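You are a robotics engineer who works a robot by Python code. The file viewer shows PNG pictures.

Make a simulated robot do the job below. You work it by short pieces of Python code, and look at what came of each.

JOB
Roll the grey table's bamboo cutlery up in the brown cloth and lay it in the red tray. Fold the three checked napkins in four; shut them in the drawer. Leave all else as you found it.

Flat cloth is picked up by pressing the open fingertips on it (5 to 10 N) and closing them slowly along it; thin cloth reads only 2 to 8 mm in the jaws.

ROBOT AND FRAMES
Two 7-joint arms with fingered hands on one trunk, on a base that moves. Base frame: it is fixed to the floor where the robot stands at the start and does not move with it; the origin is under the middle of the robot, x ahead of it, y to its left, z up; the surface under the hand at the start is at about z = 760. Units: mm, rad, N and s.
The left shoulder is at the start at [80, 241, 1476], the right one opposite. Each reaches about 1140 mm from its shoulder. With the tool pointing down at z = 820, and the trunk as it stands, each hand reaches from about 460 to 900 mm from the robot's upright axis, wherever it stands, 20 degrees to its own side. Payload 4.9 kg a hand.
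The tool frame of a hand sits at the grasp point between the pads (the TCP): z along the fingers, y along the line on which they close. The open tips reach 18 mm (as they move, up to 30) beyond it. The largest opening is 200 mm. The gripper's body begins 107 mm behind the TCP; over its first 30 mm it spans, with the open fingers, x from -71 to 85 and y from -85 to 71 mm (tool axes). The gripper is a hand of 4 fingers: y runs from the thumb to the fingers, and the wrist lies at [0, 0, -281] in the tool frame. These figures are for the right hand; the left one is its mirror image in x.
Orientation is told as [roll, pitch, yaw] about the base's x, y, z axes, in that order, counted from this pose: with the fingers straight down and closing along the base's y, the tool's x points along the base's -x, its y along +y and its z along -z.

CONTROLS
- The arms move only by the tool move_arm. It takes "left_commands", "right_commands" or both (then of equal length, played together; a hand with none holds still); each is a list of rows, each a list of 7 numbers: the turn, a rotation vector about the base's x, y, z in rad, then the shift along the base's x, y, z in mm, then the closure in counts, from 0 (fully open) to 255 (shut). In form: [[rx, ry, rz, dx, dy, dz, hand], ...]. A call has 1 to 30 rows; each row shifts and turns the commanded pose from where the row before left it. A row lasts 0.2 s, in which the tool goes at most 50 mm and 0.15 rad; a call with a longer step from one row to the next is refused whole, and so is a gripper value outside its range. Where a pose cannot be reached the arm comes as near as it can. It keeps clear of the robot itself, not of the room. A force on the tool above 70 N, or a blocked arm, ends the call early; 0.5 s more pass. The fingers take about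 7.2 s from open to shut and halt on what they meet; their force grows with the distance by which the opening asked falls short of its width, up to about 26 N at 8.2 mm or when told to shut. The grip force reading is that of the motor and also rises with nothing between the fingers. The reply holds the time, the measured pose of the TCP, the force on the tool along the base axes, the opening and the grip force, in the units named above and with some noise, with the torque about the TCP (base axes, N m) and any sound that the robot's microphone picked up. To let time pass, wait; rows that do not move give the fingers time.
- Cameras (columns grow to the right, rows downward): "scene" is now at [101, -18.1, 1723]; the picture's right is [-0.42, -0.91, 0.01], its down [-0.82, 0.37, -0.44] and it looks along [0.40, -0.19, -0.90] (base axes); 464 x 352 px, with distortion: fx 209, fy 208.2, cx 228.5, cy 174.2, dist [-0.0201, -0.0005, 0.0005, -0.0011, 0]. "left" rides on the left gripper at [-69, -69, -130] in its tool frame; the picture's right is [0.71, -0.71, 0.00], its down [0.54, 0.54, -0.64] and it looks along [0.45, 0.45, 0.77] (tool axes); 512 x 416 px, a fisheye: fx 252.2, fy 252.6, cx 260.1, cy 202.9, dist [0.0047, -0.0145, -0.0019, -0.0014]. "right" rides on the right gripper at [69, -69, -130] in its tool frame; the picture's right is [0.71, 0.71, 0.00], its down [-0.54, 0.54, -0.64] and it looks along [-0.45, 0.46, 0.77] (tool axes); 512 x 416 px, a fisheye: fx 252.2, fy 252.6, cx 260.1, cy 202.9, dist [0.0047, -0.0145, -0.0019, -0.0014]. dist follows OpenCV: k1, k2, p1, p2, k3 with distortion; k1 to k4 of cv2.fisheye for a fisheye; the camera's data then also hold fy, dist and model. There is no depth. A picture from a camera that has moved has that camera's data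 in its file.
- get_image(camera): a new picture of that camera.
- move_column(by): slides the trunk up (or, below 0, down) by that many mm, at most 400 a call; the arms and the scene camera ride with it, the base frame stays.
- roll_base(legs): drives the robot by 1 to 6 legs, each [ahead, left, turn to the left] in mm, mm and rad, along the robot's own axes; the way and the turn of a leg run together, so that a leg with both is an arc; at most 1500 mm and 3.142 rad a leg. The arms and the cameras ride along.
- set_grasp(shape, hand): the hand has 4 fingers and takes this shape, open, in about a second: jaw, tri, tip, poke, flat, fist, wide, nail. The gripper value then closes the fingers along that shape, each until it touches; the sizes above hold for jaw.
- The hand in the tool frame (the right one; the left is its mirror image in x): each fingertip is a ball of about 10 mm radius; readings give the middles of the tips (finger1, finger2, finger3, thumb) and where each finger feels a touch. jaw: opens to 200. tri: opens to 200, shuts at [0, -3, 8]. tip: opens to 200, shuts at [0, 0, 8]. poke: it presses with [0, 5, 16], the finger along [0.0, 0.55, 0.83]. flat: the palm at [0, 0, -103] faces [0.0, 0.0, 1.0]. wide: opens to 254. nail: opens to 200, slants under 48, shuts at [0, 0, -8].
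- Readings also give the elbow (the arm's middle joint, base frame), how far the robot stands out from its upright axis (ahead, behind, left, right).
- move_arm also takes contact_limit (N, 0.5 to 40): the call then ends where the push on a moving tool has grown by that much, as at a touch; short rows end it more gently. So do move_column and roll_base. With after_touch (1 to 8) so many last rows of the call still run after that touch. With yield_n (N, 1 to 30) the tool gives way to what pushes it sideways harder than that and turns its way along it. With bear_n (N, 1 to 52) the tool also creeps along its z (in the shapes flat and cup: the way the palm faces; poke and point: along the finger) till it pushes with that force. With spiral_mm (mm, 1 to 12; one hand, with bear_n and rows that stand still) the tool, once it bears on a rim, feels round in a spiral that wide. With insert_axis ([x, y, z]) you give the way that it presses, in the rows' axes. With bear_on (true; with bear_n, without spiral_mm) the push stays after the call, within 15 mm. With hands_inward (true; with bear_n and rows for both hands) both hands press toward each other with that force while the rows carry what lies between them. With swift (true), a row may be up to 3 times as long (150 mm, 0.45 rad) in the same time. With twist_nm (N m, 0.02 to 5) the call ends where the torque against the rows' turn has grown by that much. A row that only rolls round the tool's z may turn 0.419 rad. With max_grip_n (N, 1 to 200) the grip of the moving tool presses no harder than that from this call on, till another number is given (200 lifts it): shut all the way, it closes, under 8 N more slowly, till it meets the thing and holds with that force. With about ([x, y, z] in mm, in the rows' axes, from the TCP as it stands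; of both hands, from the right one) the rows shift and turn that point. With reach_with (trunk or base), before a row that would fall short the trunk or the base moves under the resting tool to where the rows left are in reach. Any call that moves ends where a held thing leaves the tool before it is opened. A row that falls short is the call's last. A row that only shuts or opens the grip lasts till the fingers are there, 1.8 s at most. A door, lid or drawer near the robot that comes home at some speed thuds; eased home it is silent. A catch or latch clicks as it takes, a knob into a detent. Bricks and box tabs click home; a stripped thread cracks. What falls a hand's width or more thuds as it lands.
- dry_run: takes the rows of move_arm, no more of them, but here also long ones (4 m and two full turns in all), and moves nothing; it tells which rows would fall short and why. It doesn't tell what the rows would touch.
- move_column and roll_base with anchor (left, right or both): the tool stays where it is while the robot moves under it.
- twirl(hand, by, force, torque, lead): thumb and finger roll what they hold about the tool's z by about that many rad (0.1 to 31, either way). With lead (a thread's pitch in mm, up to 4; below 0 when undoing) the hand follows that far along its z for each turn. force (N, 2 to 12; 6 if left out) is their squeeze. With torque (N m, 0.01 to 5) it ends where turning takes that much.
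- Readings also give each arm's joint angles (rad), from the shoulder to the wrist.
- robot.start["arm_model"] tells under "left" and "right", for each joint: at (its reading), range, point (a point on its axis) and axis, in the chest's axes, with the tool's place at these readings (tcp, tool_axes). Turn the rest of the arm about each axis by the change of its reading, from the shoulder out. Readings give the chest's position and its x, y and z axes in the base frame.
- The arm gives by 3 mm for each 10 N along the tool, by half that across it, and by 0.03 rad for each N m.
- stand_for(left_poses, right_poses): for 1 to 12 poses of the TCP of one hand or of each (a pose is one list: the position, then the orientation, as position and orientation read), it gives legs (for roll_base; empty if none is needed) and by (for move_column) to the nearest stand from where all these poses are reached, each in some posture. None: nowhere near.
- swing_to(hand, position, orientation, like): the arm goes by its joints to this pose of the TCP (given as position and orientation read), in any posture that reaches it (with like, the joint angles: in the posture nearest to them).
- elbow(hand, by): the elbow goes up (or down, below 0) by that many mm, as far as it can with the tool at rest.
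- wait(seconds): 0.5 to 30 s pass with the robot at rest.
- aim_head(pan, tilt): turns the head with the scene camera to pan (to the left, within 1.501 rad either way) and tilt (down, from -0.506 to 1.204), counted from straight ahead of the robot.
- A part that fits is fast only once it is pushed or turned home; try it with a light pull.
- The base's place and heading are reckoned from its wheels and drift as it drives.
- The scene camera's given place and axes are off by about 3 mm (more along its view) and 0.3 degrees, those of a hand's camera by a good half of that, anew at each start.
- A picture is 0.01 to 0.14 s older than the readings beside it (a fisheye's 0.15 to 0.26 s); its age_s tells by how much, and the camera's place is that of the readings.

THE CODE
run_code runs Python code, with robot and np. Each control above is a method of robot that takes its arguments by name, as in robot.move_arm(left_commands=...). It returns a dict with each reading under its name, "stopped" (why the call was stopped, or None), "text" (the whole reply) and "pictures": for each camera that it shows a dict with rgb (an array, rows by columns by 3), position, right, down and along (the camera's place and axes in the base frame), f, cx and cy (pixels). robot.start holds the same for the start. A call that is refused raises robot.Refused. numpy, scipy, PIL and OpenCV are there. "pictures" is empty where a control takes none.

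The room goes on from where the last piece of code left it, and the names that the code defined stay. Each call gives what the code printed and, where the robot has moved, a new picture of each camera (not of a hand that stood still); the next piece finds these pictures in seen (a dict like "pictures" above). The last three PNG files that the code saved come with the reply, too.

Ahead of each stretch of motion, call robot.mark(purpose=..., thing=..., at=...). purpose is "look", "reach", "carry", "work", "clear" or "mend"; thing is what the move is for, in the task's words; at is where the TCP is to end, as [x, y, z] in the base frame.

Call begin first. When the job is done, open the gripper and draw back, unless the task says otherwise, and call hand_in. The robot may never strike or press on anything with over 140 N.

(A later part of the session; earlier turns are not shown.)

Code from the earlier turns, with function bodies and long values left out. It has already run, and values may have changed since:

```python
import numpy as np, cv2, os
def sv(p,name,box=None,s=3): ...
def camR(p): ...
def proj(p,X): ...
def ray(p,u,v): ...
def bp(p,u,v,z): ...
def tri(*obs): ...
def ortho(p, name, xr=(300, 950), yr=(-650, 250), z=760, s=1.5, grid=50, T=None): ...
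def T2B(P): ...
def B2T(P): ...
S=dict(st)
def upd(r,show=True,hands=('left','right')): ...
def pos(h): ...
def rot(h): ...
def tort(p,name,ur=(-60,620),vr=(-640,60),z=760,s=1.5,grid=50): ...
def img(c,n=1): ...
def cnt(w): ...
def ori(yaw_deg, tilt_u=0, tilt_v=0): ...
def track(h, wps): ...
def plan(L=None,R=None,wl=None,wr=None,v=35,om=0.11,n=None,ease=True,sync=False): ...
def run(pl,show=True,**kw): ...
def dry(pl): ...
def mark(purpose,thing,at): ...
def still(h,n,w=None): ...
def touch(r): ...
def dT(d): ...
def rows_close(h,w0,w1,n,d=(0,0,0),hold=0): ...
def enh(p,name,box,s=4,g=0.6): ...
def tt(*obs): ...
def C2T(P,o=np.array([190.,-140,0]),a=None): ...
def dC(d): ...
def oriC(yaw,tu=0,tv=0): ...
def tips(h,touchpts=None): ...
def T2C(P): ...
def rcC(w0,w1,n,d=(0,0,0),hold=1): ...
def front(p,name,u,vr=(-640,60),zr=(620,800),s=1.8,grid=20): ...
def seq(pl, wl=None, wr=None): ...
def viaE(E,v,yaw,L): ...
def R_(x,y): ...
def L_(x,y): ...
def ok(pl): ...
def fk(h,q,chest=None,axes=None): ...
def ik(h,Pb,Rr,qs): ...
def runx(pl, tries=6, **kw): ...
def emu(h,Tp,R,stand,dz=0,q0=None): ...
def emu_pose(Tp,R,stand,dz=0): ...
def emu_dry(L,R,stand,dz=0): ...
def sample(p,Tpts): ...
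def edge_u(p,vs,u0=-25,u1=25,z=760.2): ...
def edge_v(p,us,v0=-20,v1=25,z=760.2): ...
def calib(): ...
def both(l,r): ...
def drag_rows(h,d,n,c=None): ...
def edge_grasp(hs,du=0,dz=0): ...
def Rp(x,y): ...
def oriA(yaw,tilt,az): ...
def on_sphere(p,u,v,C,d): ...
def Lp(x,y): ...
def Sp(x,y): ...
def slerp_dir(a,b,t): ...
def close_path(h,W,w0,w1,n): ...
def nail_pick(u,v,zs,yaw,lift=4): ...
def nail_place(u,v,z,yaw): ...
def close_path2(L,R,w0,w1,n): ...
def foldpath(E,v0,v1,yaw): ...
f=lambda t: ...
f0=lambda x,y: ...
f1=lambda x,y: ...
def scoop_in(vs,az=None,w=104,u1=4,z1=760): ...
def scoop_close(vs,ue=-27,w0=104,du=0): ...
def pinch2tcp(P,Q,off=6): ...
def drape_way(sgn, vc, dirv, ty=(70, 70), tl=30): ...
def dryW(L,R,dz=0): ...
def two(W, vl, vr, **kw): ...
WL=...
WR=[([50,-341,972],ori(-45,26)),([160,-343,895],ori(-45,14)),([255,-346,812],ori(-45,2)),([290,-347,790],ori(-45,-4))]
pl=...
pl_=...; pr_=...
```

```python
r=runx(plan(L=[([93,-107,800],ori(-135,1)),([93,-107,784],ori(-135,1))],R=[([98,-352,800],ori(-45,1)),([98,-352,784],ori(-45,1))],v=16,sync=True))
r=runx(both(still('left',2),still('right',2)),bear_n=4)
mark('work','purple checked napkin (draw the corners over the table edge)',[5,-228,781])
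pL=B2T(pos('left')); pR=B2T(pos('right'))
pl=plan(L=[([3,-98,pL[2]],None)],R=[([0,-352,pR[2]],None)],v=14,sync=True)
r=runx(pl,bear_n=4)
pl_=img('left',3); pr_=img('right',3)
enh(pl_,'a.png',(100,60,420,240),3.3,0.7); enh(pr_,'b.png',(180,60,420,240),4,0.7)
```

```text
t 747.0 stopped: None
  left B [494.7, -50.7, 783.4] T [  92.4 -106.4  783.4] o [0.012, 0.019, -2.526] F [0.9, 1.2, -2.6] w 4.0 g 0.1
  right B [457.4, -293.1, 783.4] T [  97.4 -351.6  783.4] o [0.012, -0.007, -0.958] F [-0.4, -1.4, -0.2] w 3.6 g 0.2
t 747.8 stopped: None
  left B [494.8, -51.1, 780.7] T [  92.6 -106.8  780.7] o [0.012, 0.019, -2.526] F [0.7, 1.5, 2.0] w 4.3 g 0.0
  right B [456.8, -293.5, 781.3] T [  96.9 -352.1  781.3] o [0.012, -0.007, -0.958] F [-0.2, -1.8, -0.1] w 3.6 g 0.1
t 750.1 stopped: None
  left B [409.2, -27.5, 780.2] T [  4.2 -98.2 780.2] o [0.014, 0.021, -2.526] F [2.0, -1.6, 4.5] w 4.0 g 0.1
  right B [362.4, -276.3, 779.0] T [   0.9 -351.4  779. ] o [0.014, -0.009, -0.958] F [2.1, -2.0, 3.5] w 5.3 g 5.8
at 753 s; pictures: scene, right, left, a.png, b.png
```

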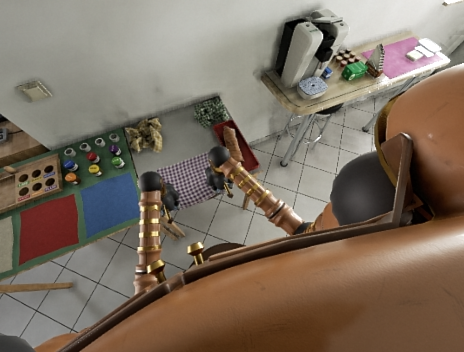

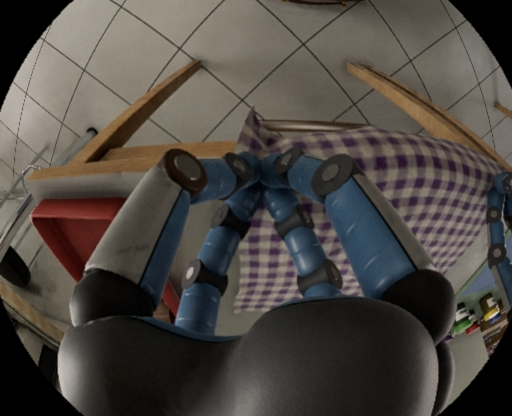

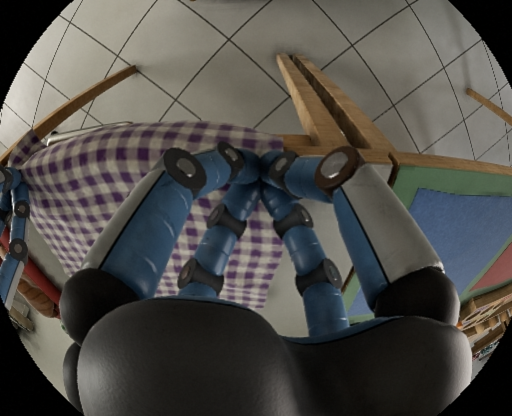

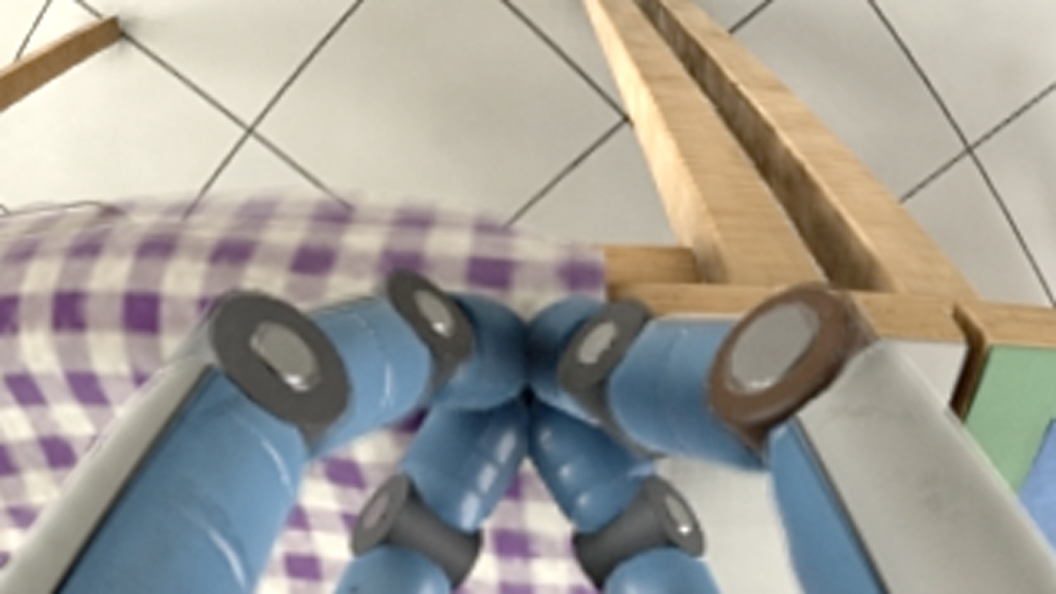

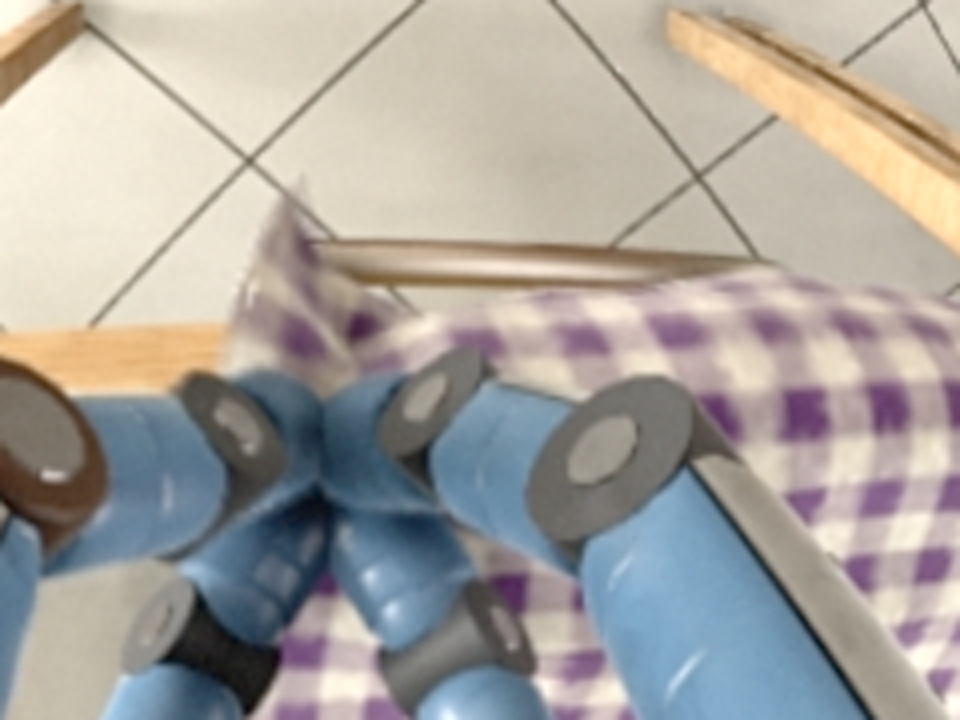

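```python
mark('reach','purple checked napkin (near corners)',[-25,-228,779])
pl=plan(L=[([4,-98,803],ori(-135,6)),([-22,-102,826],ori(-135,28))],R=[([1,-352,803],ori(-45,6)),([-22,-350,826],ori(-45,28))],v=12,om=0.07,sync=True)
for k in pl:
    for i,row in enumerate(pl[k]): row[-1]=cnt(4) if i<2 else cnt(60)
r=runx(pl)
pr_=img('right',3); pl_=img('left',3)
enh(pl_,'a.png',(100,20,420,240),3.3,0.7); enh(pr_,'b.png',(140,20,460,240),3.3,0.7)
```

```text
t 755.6 stopped: None
  left B [382.1, -26.8, 823.9] T [ -22.6 -102.2  823.9] o [0.354, 0.333, -2.471] F [2.3, 0.0, -1.4] w 61.7 g 0.0
  right B [340.1, -270.9, 824.9] T [ -22.  -349.9  824.9] o [0.363, -0.339, -1.024] F [0.4, 0.4, -1.8] w 59.7 g 0.1
at 756 s; pictures: scene, right, left, a.png, b.png
```

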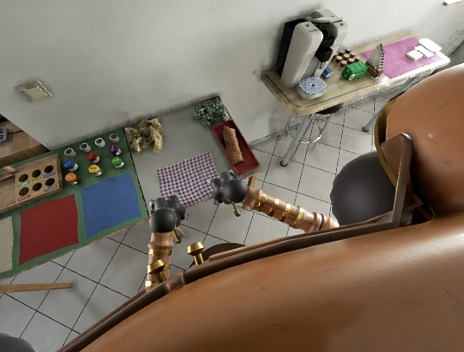

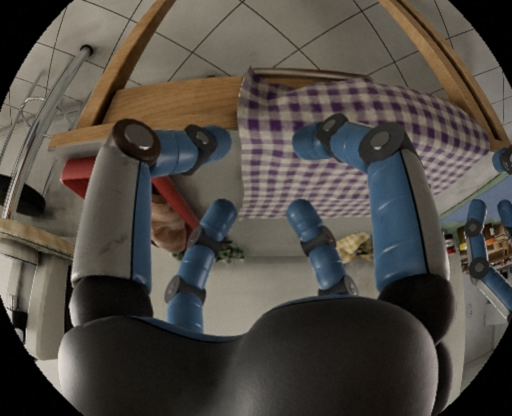

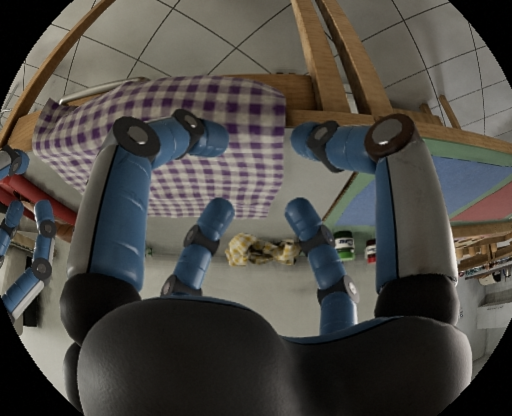

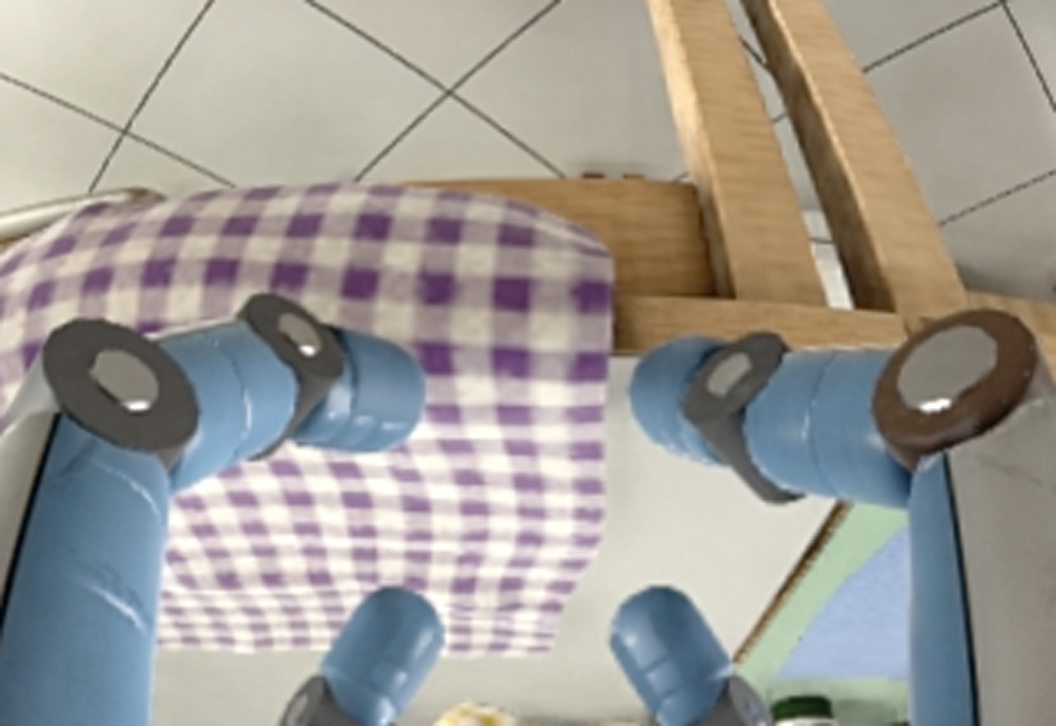

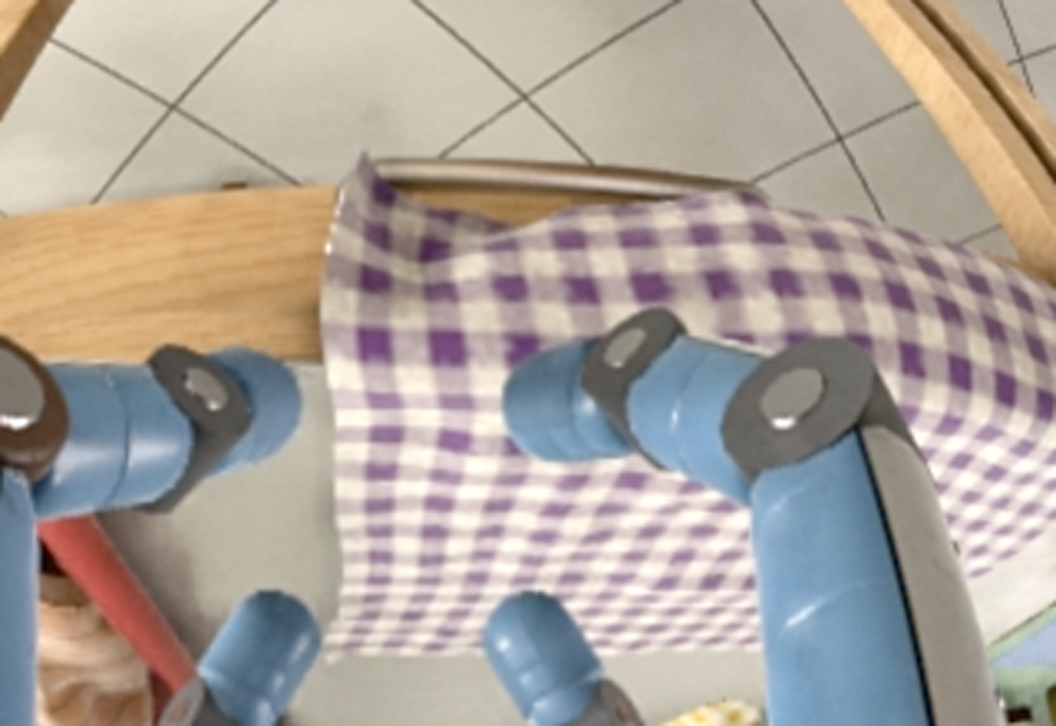

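```python
print(tt((pr_,250,66),(pl_,51,100)))
print(tt((pl_,284,96),(pr_,489,139)))
print(B2T(bp(pl_,100+610/3.3,20+356/3.3,761)),B2T(bp(pr_,140+328/3.3,20+364/3.3,761)))
enh(pl_,'a.png',(20,60,160,170),7,0.7); enh(pr_,'b.png',(390,70,512,180),7,0.7)
```

```text
(array([ -20.3, -359.6,  695.4]), array([0.6, 0.6]))
(array([-18.7, -83.5, 745.7]), array([8., 8.]))
[ -7.93604814 -82.17173444 761.        ] [  -2.13808099 -367.65811091  761.        ]
at 756 s; pictures: a.png, b.png
```

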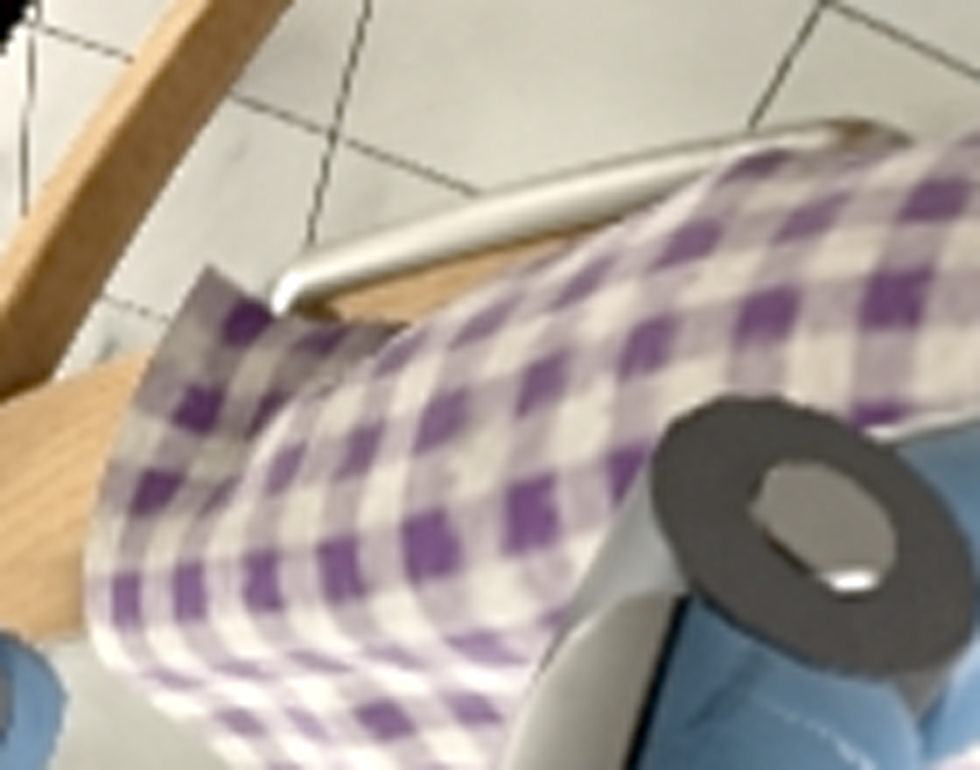

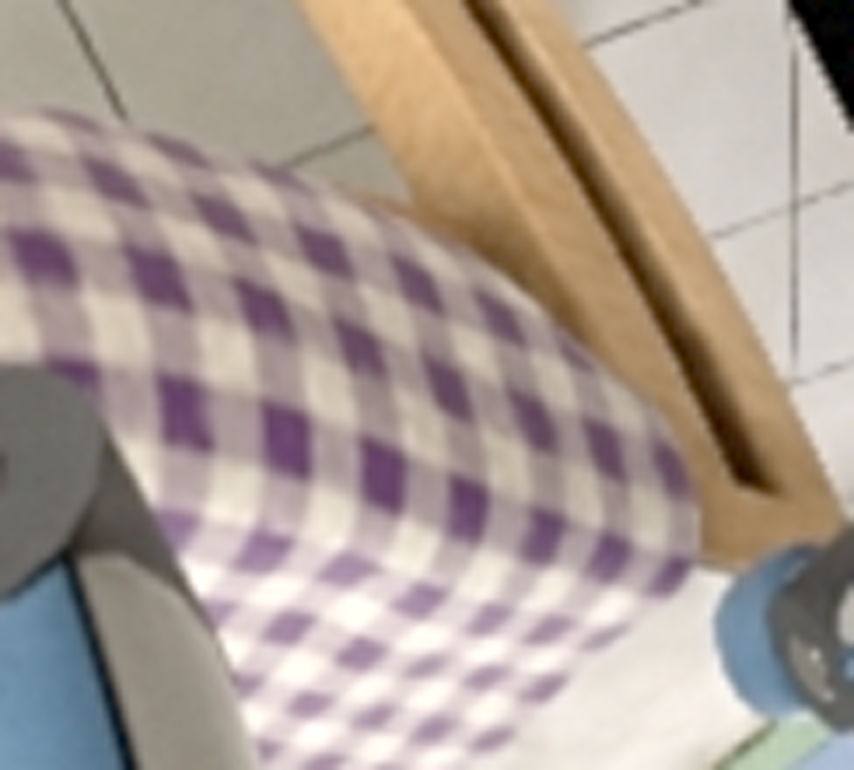

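```python
ps=img('scene',8); tort(ps,'a.png',(-80,300),(-440,-20),762,2.3,20)
tort(pl_,'b.png',(-40,260),(-300,-20),762,3,20)
tort(pr_,'c.png',(-40,260),(-420,-140),762,3,20)
```

```text
at 756 s; pictures: a.png, b.png, c.png
```

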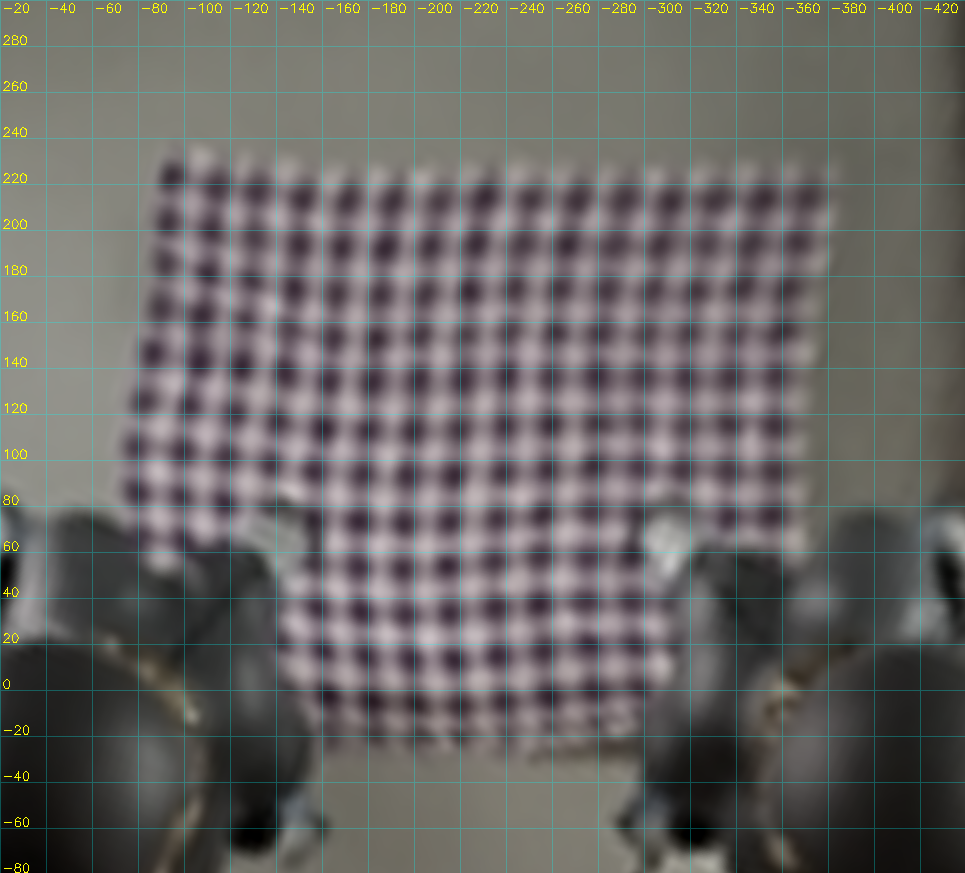

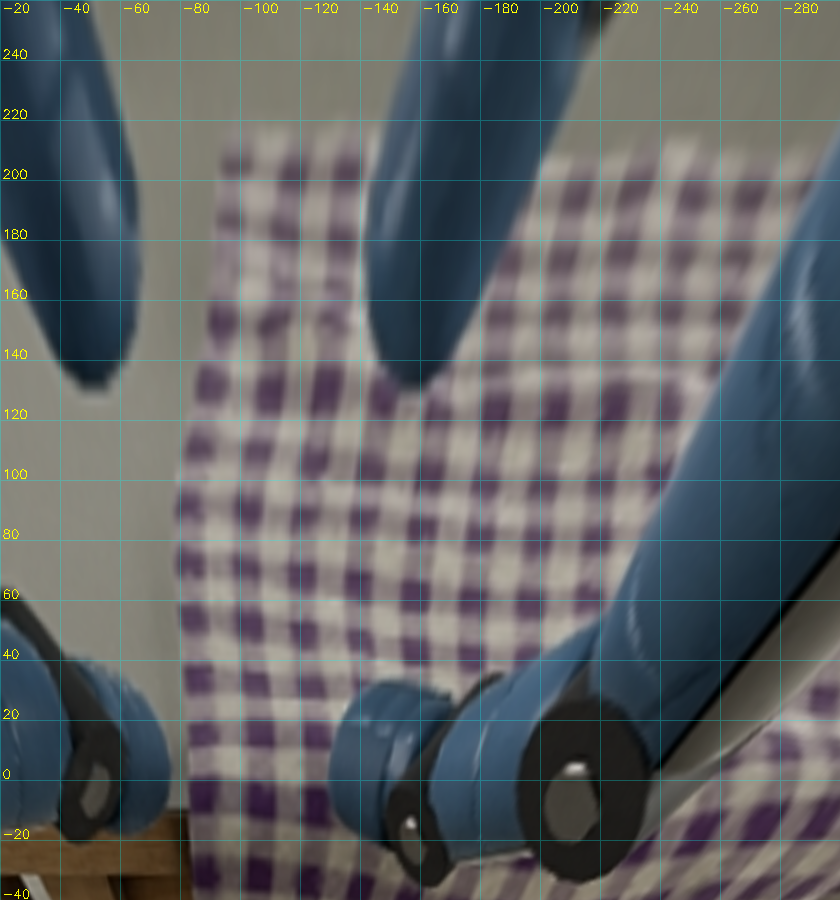

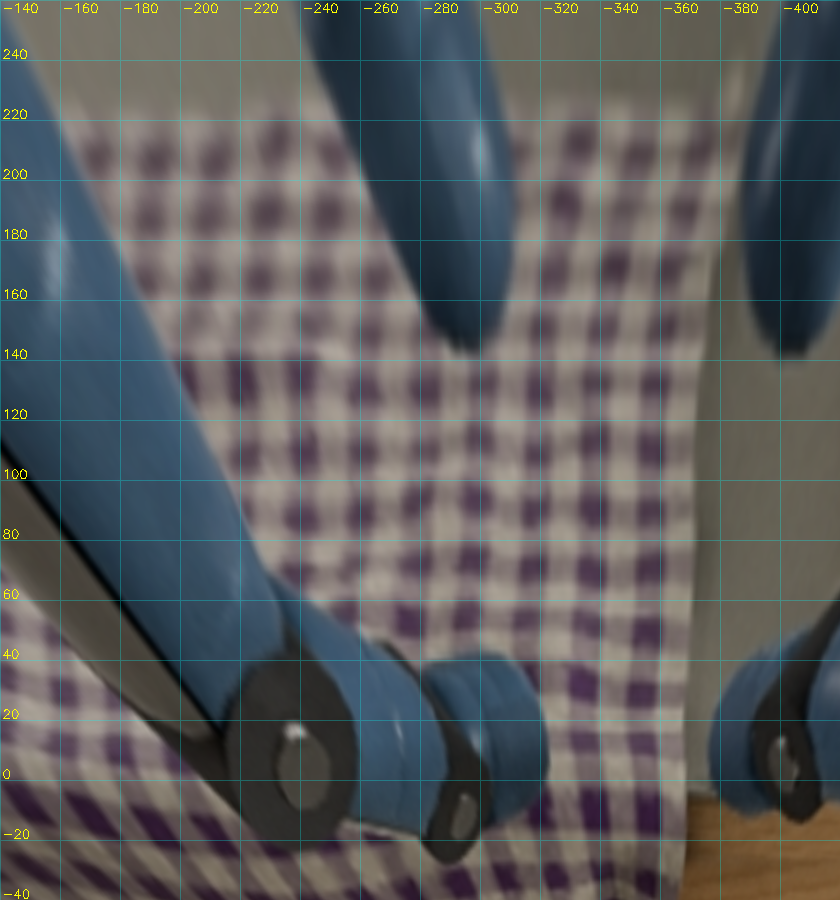

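```python
mark('work','purple checked napkin (slide it back to a 30 mm overhang)',[215,-230,781])
pl=plan(L=[([90,-115,835],ori(-135,10)),([176,-126,805],ori(-135,0)),([178,-127,784],ori(-135,0))],R=[([90,-345,835],ori(-45,10)),([174,-338,805],ori(-45,0)),([176,-338,784],ori(-45,0))],v=24,sync=True)
if ok(pl):
    r=runx(pl)
    r=runx(both(still('left',2),still('right',2)),bear_n=4)
    r=runx(both(drag_rows('left',[35,6,0],5),drag_rows('right',[41,6,0],5)),bear_n=4)
    mark('reach','purple checked napkin (near corners)',[-25,-228,779])
    pl=plan(L=[([208,-121,806],ori(-135,2)),([90,-110,840],ori(-135,14)),([-22,-102,828],ori(-135,30))],R=[([212,-332,806],ori(-45,2)),([90,-340,840],ori(-45,14)),([-22,-346,828],ori(-45,30))],wl=None,wr=None,v=26,sync=True)
    for k in pl:
        for i,row in enumerate(pl[k]):
            if i>2: row[-1]=cnt(104)
    r=runx(pl)
    pr_=img('right',3); pl_=img('left',3)
    enh(pl_,'a.png',(20,20,420,240),2.6,0.7); enh(pr_,'b.png',(110,20,510,240),2.6,0.7)
    ps=img('scene',8); tort(ps,'c.png',(-80,300),(-440,-20),762,2.3,20)
```

```text
dry: 12 every row is in reach
left fingertips at the last pose, as now bent (base frame): [[543.0, -108.0, 776.0], [599.0, -118.0, 776.0], [608.0, -62.0, 776.0], [553.0, -53.0, 776.0]]
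right fingertips at the last pose, as now bent (base frame): [[514.0, -261.0, 775.0], [570.0, -271.0, 776.0], [560.0, -327.0, 775.0], [504.0, -317.0, 776.0]]
t 758.3 stopped: None
  left B [575.3, -85.1, 783.4] T [ 177.7 -126.4  783.4] o [0.002, 0.0, -2.529] F [0.3, 0.9, -2.6] w 61.7 g 0.1
  right B [537.5, -294.0, 783.6] T [ 176.4 -338.7  783.6] o [-0.002, -0.002, -0.953] F [2.0, -1.4, -0.5] w 59.7 g 0.1
t 759.2 stopped: None
  left B [575.6, -85.7, 779.4] T [ 178.1 -126.9  779.4] o [0.003, 0.0, -2.529] F [1.3, -0.1, 0.0] w 62.0 g 0.1
  right B [537.4, -294.2, 780.8] T [ 176.4 -338.9  780.8] o [0.0, -0.002, -0.953] F [2.0, -1.7, -0.4] w 59.7 g 0.1
t 760.7 stopped: None
  left B [611.0, -85.9, 779.9] T [ 213.  -121.   779.9] o [0.005, -0.002, -2.531] F [0.7, -1.7, 4.9] w 59.1 g 0.1
  right B [578.7, -294.9, 780.0] T [ 217.2 -332.5  780. ] o [-0.004, -0.002, -0.955] F [-1.9, -1.8, 4.4] w 60.1 g 0.1
t 764.1 stopped: None
  left B [382.9, -26.0, 826.5] T [ -22.  -101.3  826.5] o [0.387, 0.363, -2.456] F [-0.1, -0.4, -2.2] w 103.6 g 0.0
  right B [340.2, -266.6, 825.8] T [ -22.6 -345.7  825.8] o [0.391, -0.354, -1.028] F [1.0, 0.5, -2.1] w 104.3 g 0.0
at 764 s; pictures: scene, right, left, a.png, b.png, c.png
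```

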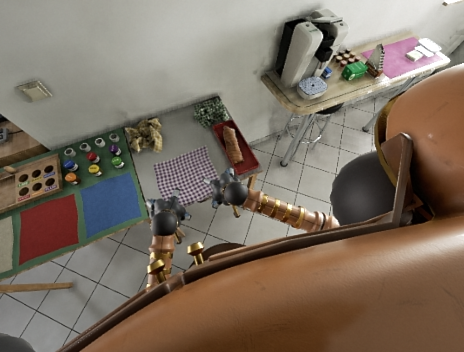

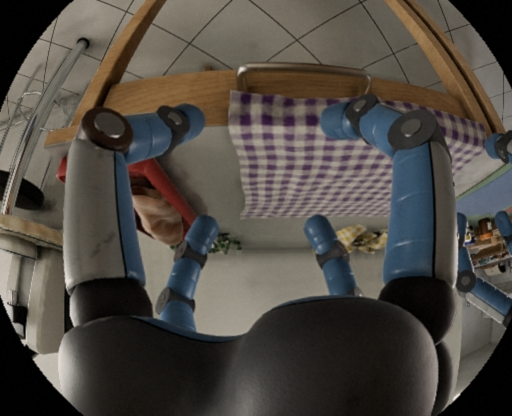

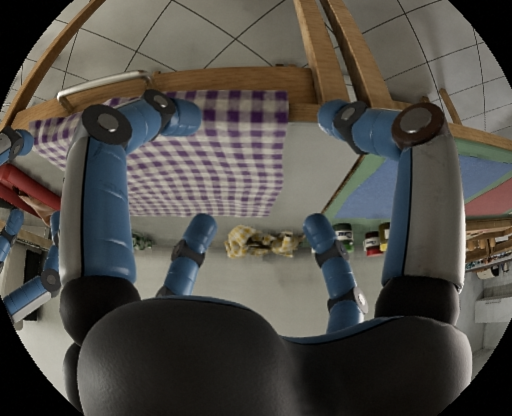

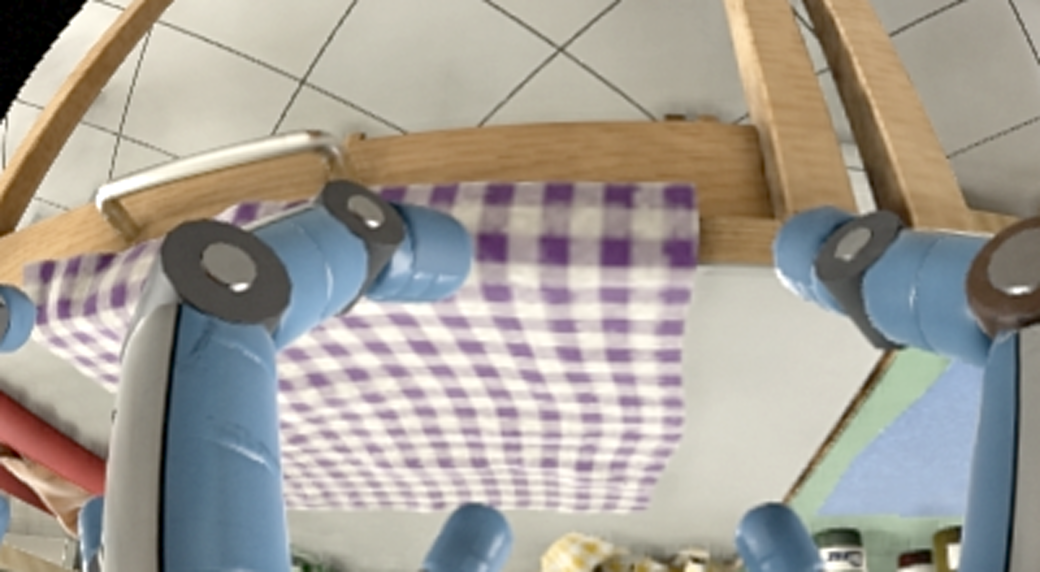

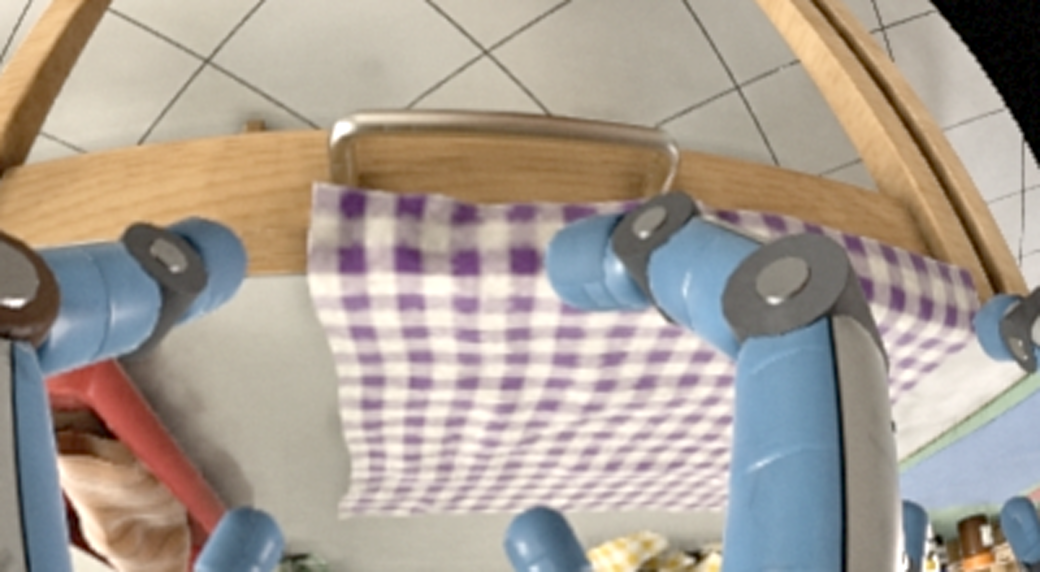

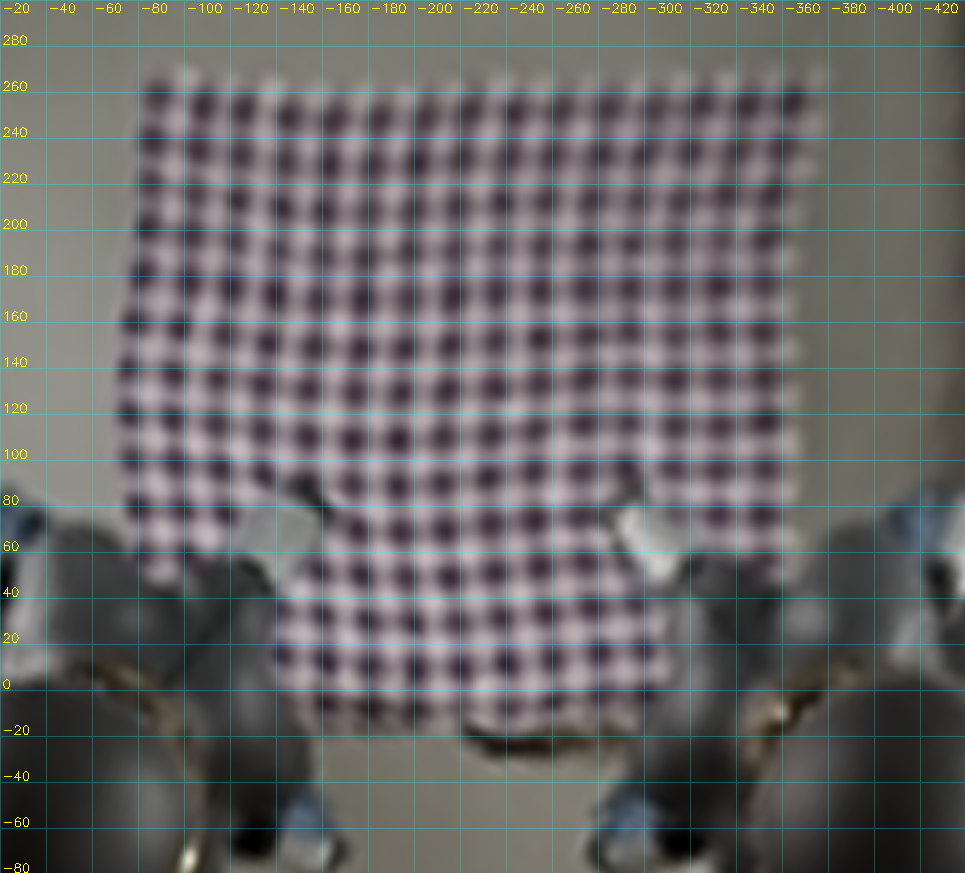

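```python
print(tt((pl_,20+696/2.6,20+184/2.6),(pr_,110+968/2.6,20+268/2.6)),tt((pl_,20+25/2.6,20+263/2.6),(pr_,110+314/2.6,20+183/2.6)))
vs={'left':-101,'right':-347}
pl=scoop_in(vs,z1=756)
if ok(pl):
    r=runx(pl)
    pl_=img('left',2); enh(pl_,'a.png',(60,40,460,330),2.5,0.7)
    pr_=img('right',2); enh(pr_,'b.png',(60,40,460,330),2.5,0.7)
```

```text
(array([-12.5, -77.3, 729.8]), array([0.8, 0.8])) (array([ -22.9, -369.5,  735.6]), array([1., 1.]))
dry: 12 every row is in reach
left fingertips at the last pose, as now bent (base frame): [[380.0, -69.0, 717.0], [435.0, -79.0, 783.0], [450.0, 7.0, 783.0], [394.0, 17.0, 716.0]]
right fingertips at the last pose, as now bent (base frame): [[353.0, -226.0, 717.0], [408.0, -235.0, 785.0], [393.0, -322.0, 785.0], [337.0, -312.0, 717.0]]
t 767.0 stopped: None
  left B [408.2, -29.9, 754.9] T [   3.6 -100.8  754.9] o [0.698, 0.567, -2.311] F [0.0, -1.7, -0.4] w 103.6 g 0.1
  right B [366.2, -272.5, 756.2] T [   4.  -347.   756.2] o [0.702, -0.576, -1.176] F [1.8, -1.0, -1.2] w 104.3 g 0.0
at 767 s; pictures: scene, right, left, a.png, b.png
```

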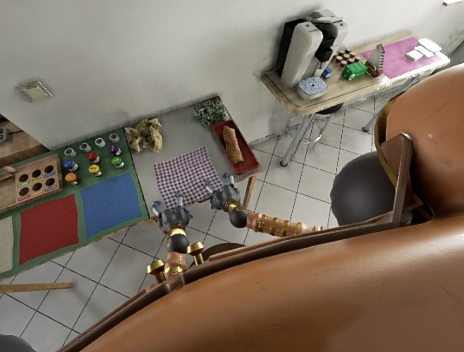

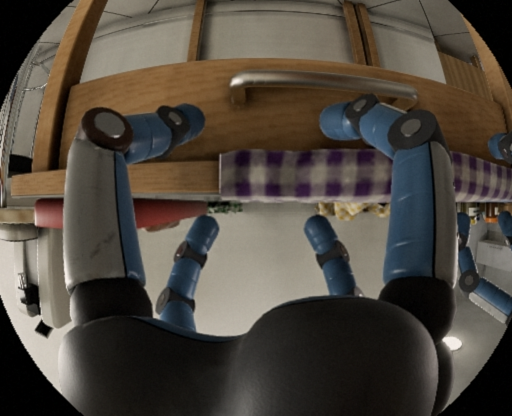

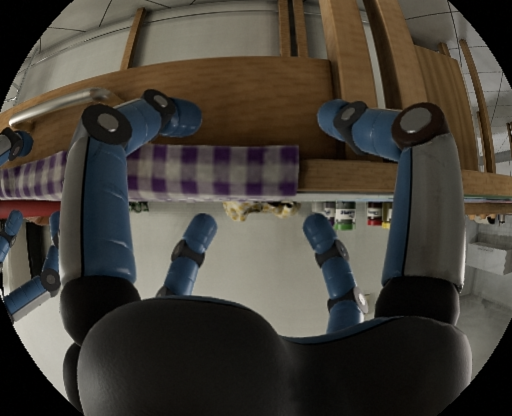

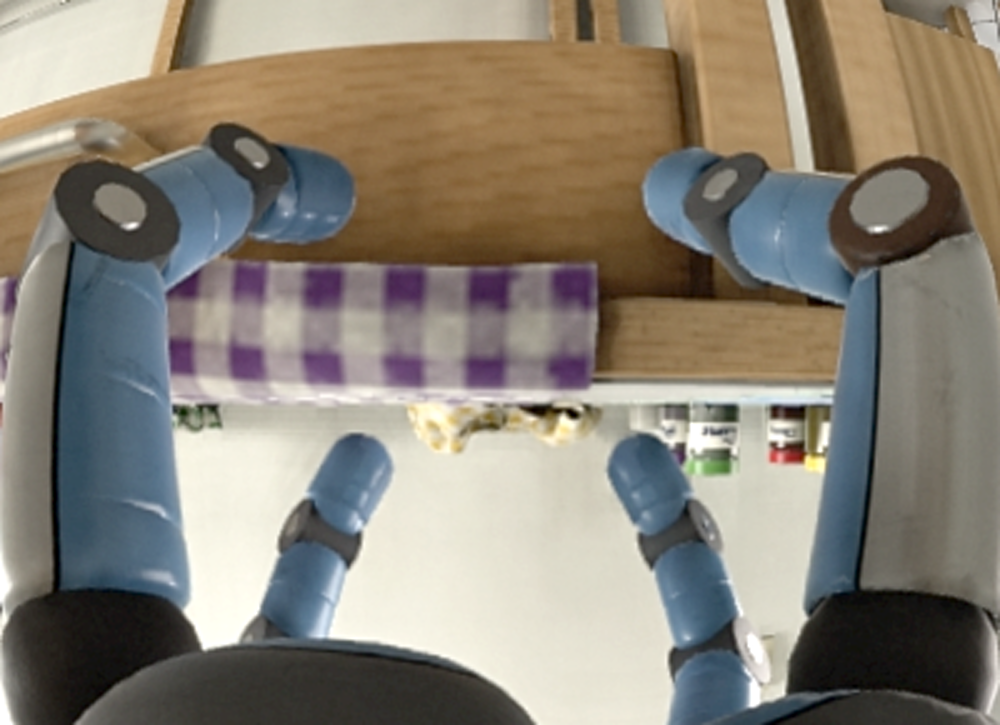

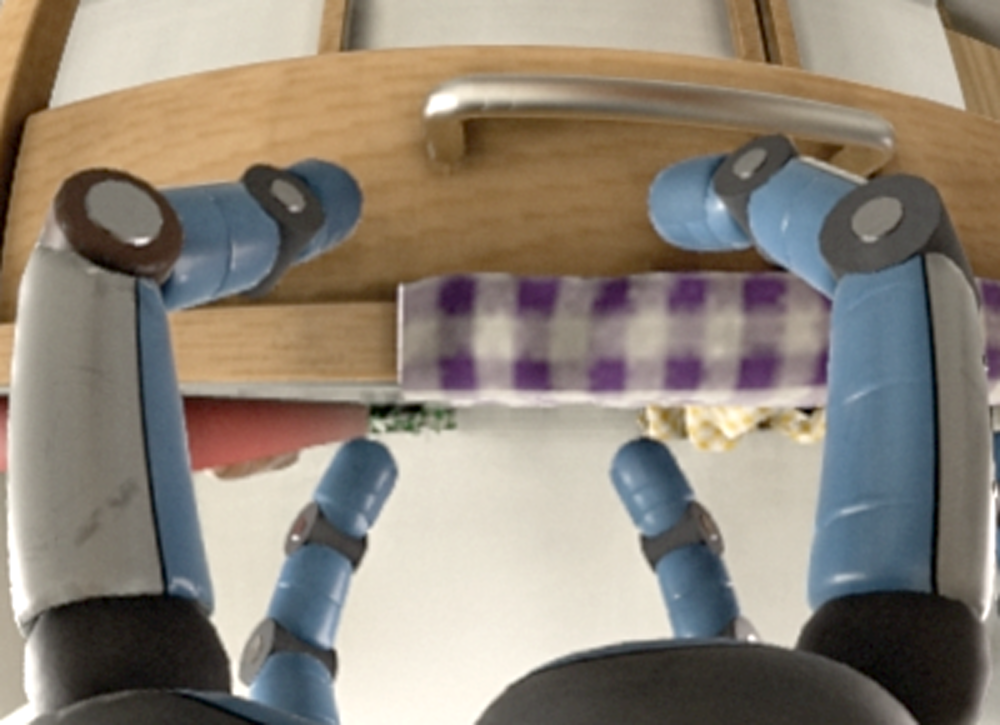

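```python
def scoop_close(vs,ue=-27,deep=True,du=0):
    K=[(104,20,755),(93,15.6,762),(82,3,764.5),(70,-5,771.5),(40,-14.5,778),(20,-21,780),(0,ue,779)] if deep else [(104,4,757),(70,-5,771.5),(40,-14.5,778),(20,-21,780),(0,ue,779)]
    Kw=np.array([k[0] for k in K])[::-1]; Ku=np.array([k[1] for k in K])[::-1]; Kz=np.array([k[2] for k in K])[::-1]
    ws=np.linspace(104,0,20)
    if deep: ws=np.r_[104,ws]
    else: ws=ws[1:]
    out={}
    for h,v in vs.items():
        p=B2T(pos(h)); rows=[]
        for i,w in enumerate(ws):
            q=np.array([np.interp(w,Kw,Ku)+du,v,np.interp(w,Kw,Kz)])
            if deep and i==0: q=(p+q)/2
            rows.append([0,0,0]+dT(q-p)+[cnt(w) if w>0.5 else 255]); p=q
        rows.append([0,0,0,0,0,0,255])
        out[h+'_commands']=rows
    return out
pl=scoop_close(vs,ue=-28)
if ok(pl):
    r=runx(pl,max_grip_n=12)
    print(S['left_fingertips'],S['right_fingertips'])
    pl_=img('left',2); enh(pl_,'a.png',(160,100,360,260),5,0.6)
    pr_=img('right',2); enh(pr_,'b.png',(160,100,360,260),5,0.6)
```

```text
dry: 22 every row is in reach
left fingertips at the last pose, as now bent (base frame): [[349.0, -64.0, 741.0], [403.0, -74.0, 807.0], [418.0, 12.0, 807.0], [363.0, 22.0, 740.0]]
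right fingertips at the last pose, as now bent (base frame): [[321.0, -220.0, 740.0], [376.0, -230.0, 807.0], [361.0, -316.0, 807.0], [306.0, -307.0, 740.0]]
t 771.8 stopped: None
  left B [377.6, -25.0, 778.9] T [ -27.4 -101.2  778.9] o [0.698, 0.567, -2.311] F [1.9, -1.4, -3.0] w 0.0 g 5.1
  right B [335.4, -267.3, 779.4] T [ -27.2 -347.2  779.4] o [0.702, -0.576, -1.176] F [2.6, 0.7, -2.1] w 24.8 g 12.5
[[-12.2, -0.4, 13.8], [0.0, 15.0, 11.8], [14.4, 0.0, 14.2], [0.3, -8.1, 11.7]] [[12.9, -0.4, 3.9], [-0.8, 13.3, 3.0], [-11.0, -0.8, 2.2], [-0.6, -14.9, 5.0]]
at 772 s; pictures: scene, right, left, a.png, b.png
```

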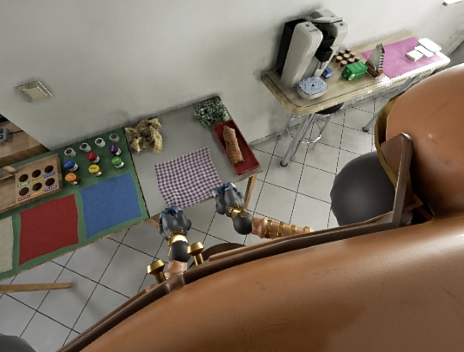

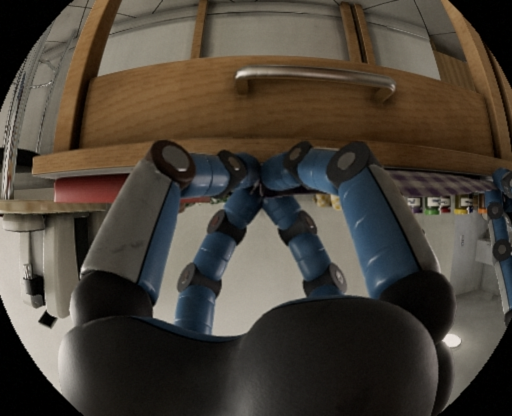

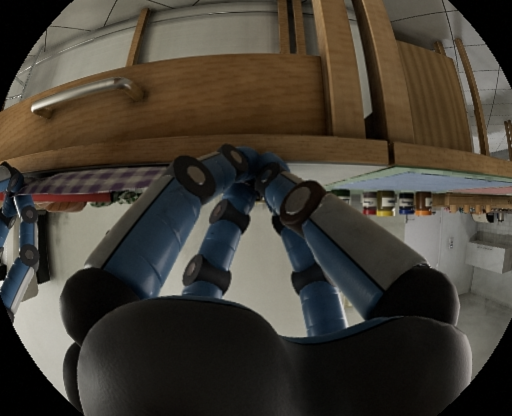

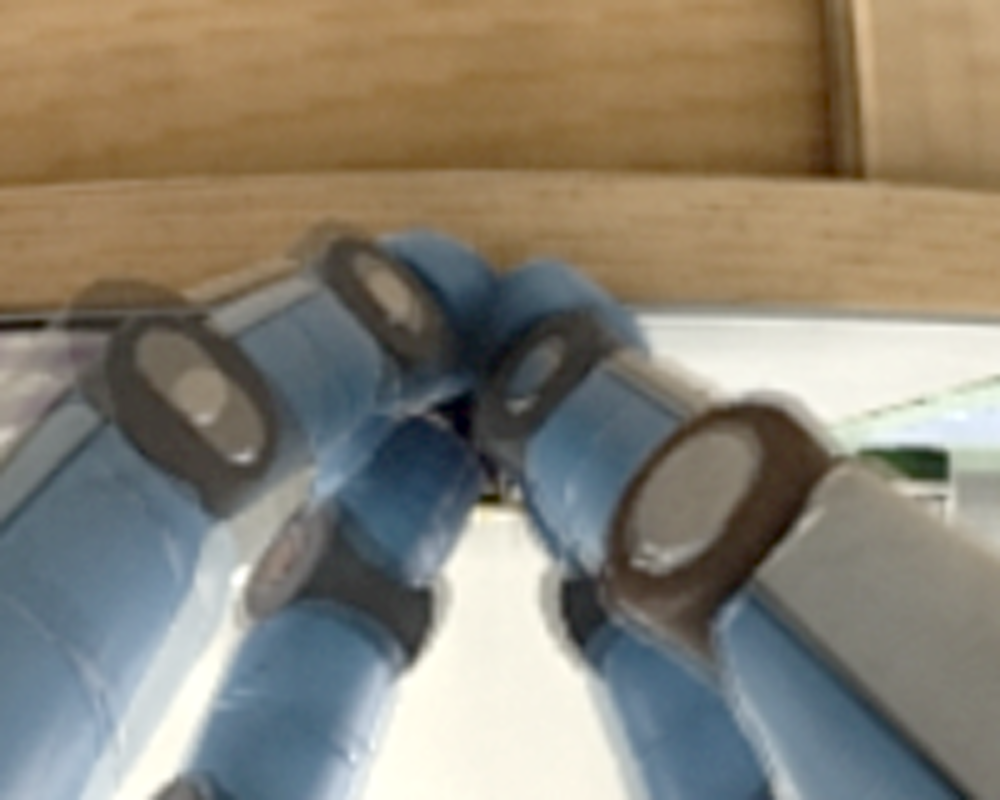

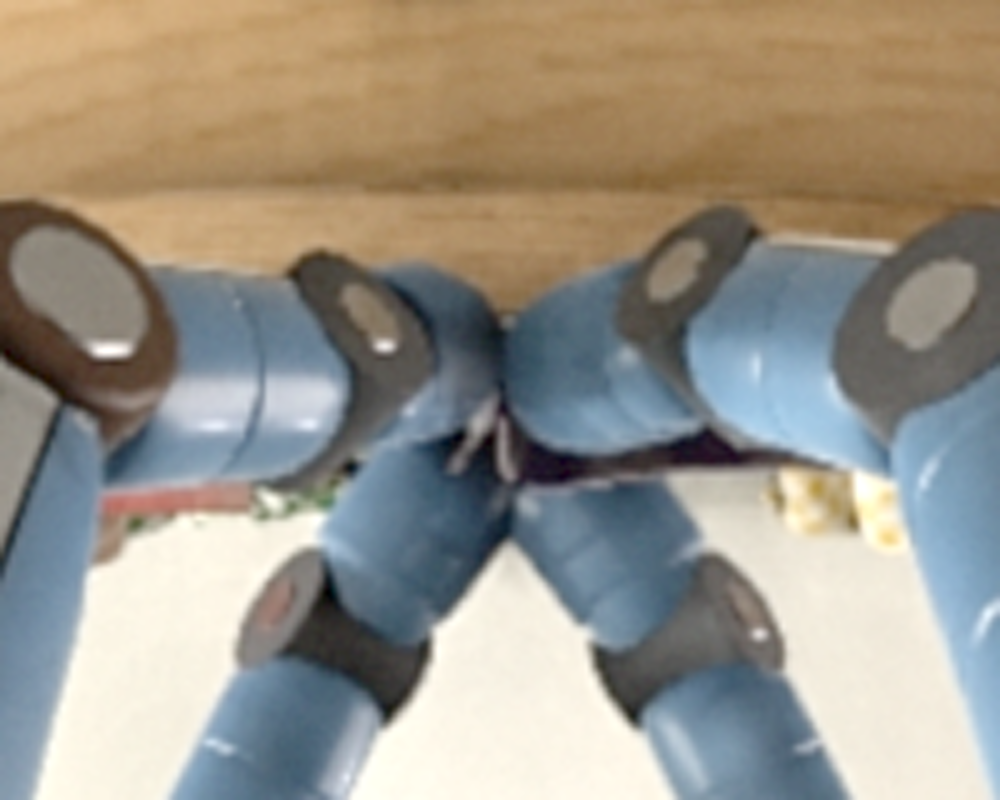

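```python
pl_=img('left',3); enh(pl_,'a.png',(160,100,360,260),5,0.5)
pr_=img('right',3); enh(pr_,'b.png',(400,130,512,240),8,0.6)
ps=img('scene',8); enh(ps,'c.png',(140,130,250,230),9,0.7)
```

```text
at 772 s; pictures: a.png, b.png, c.png
```

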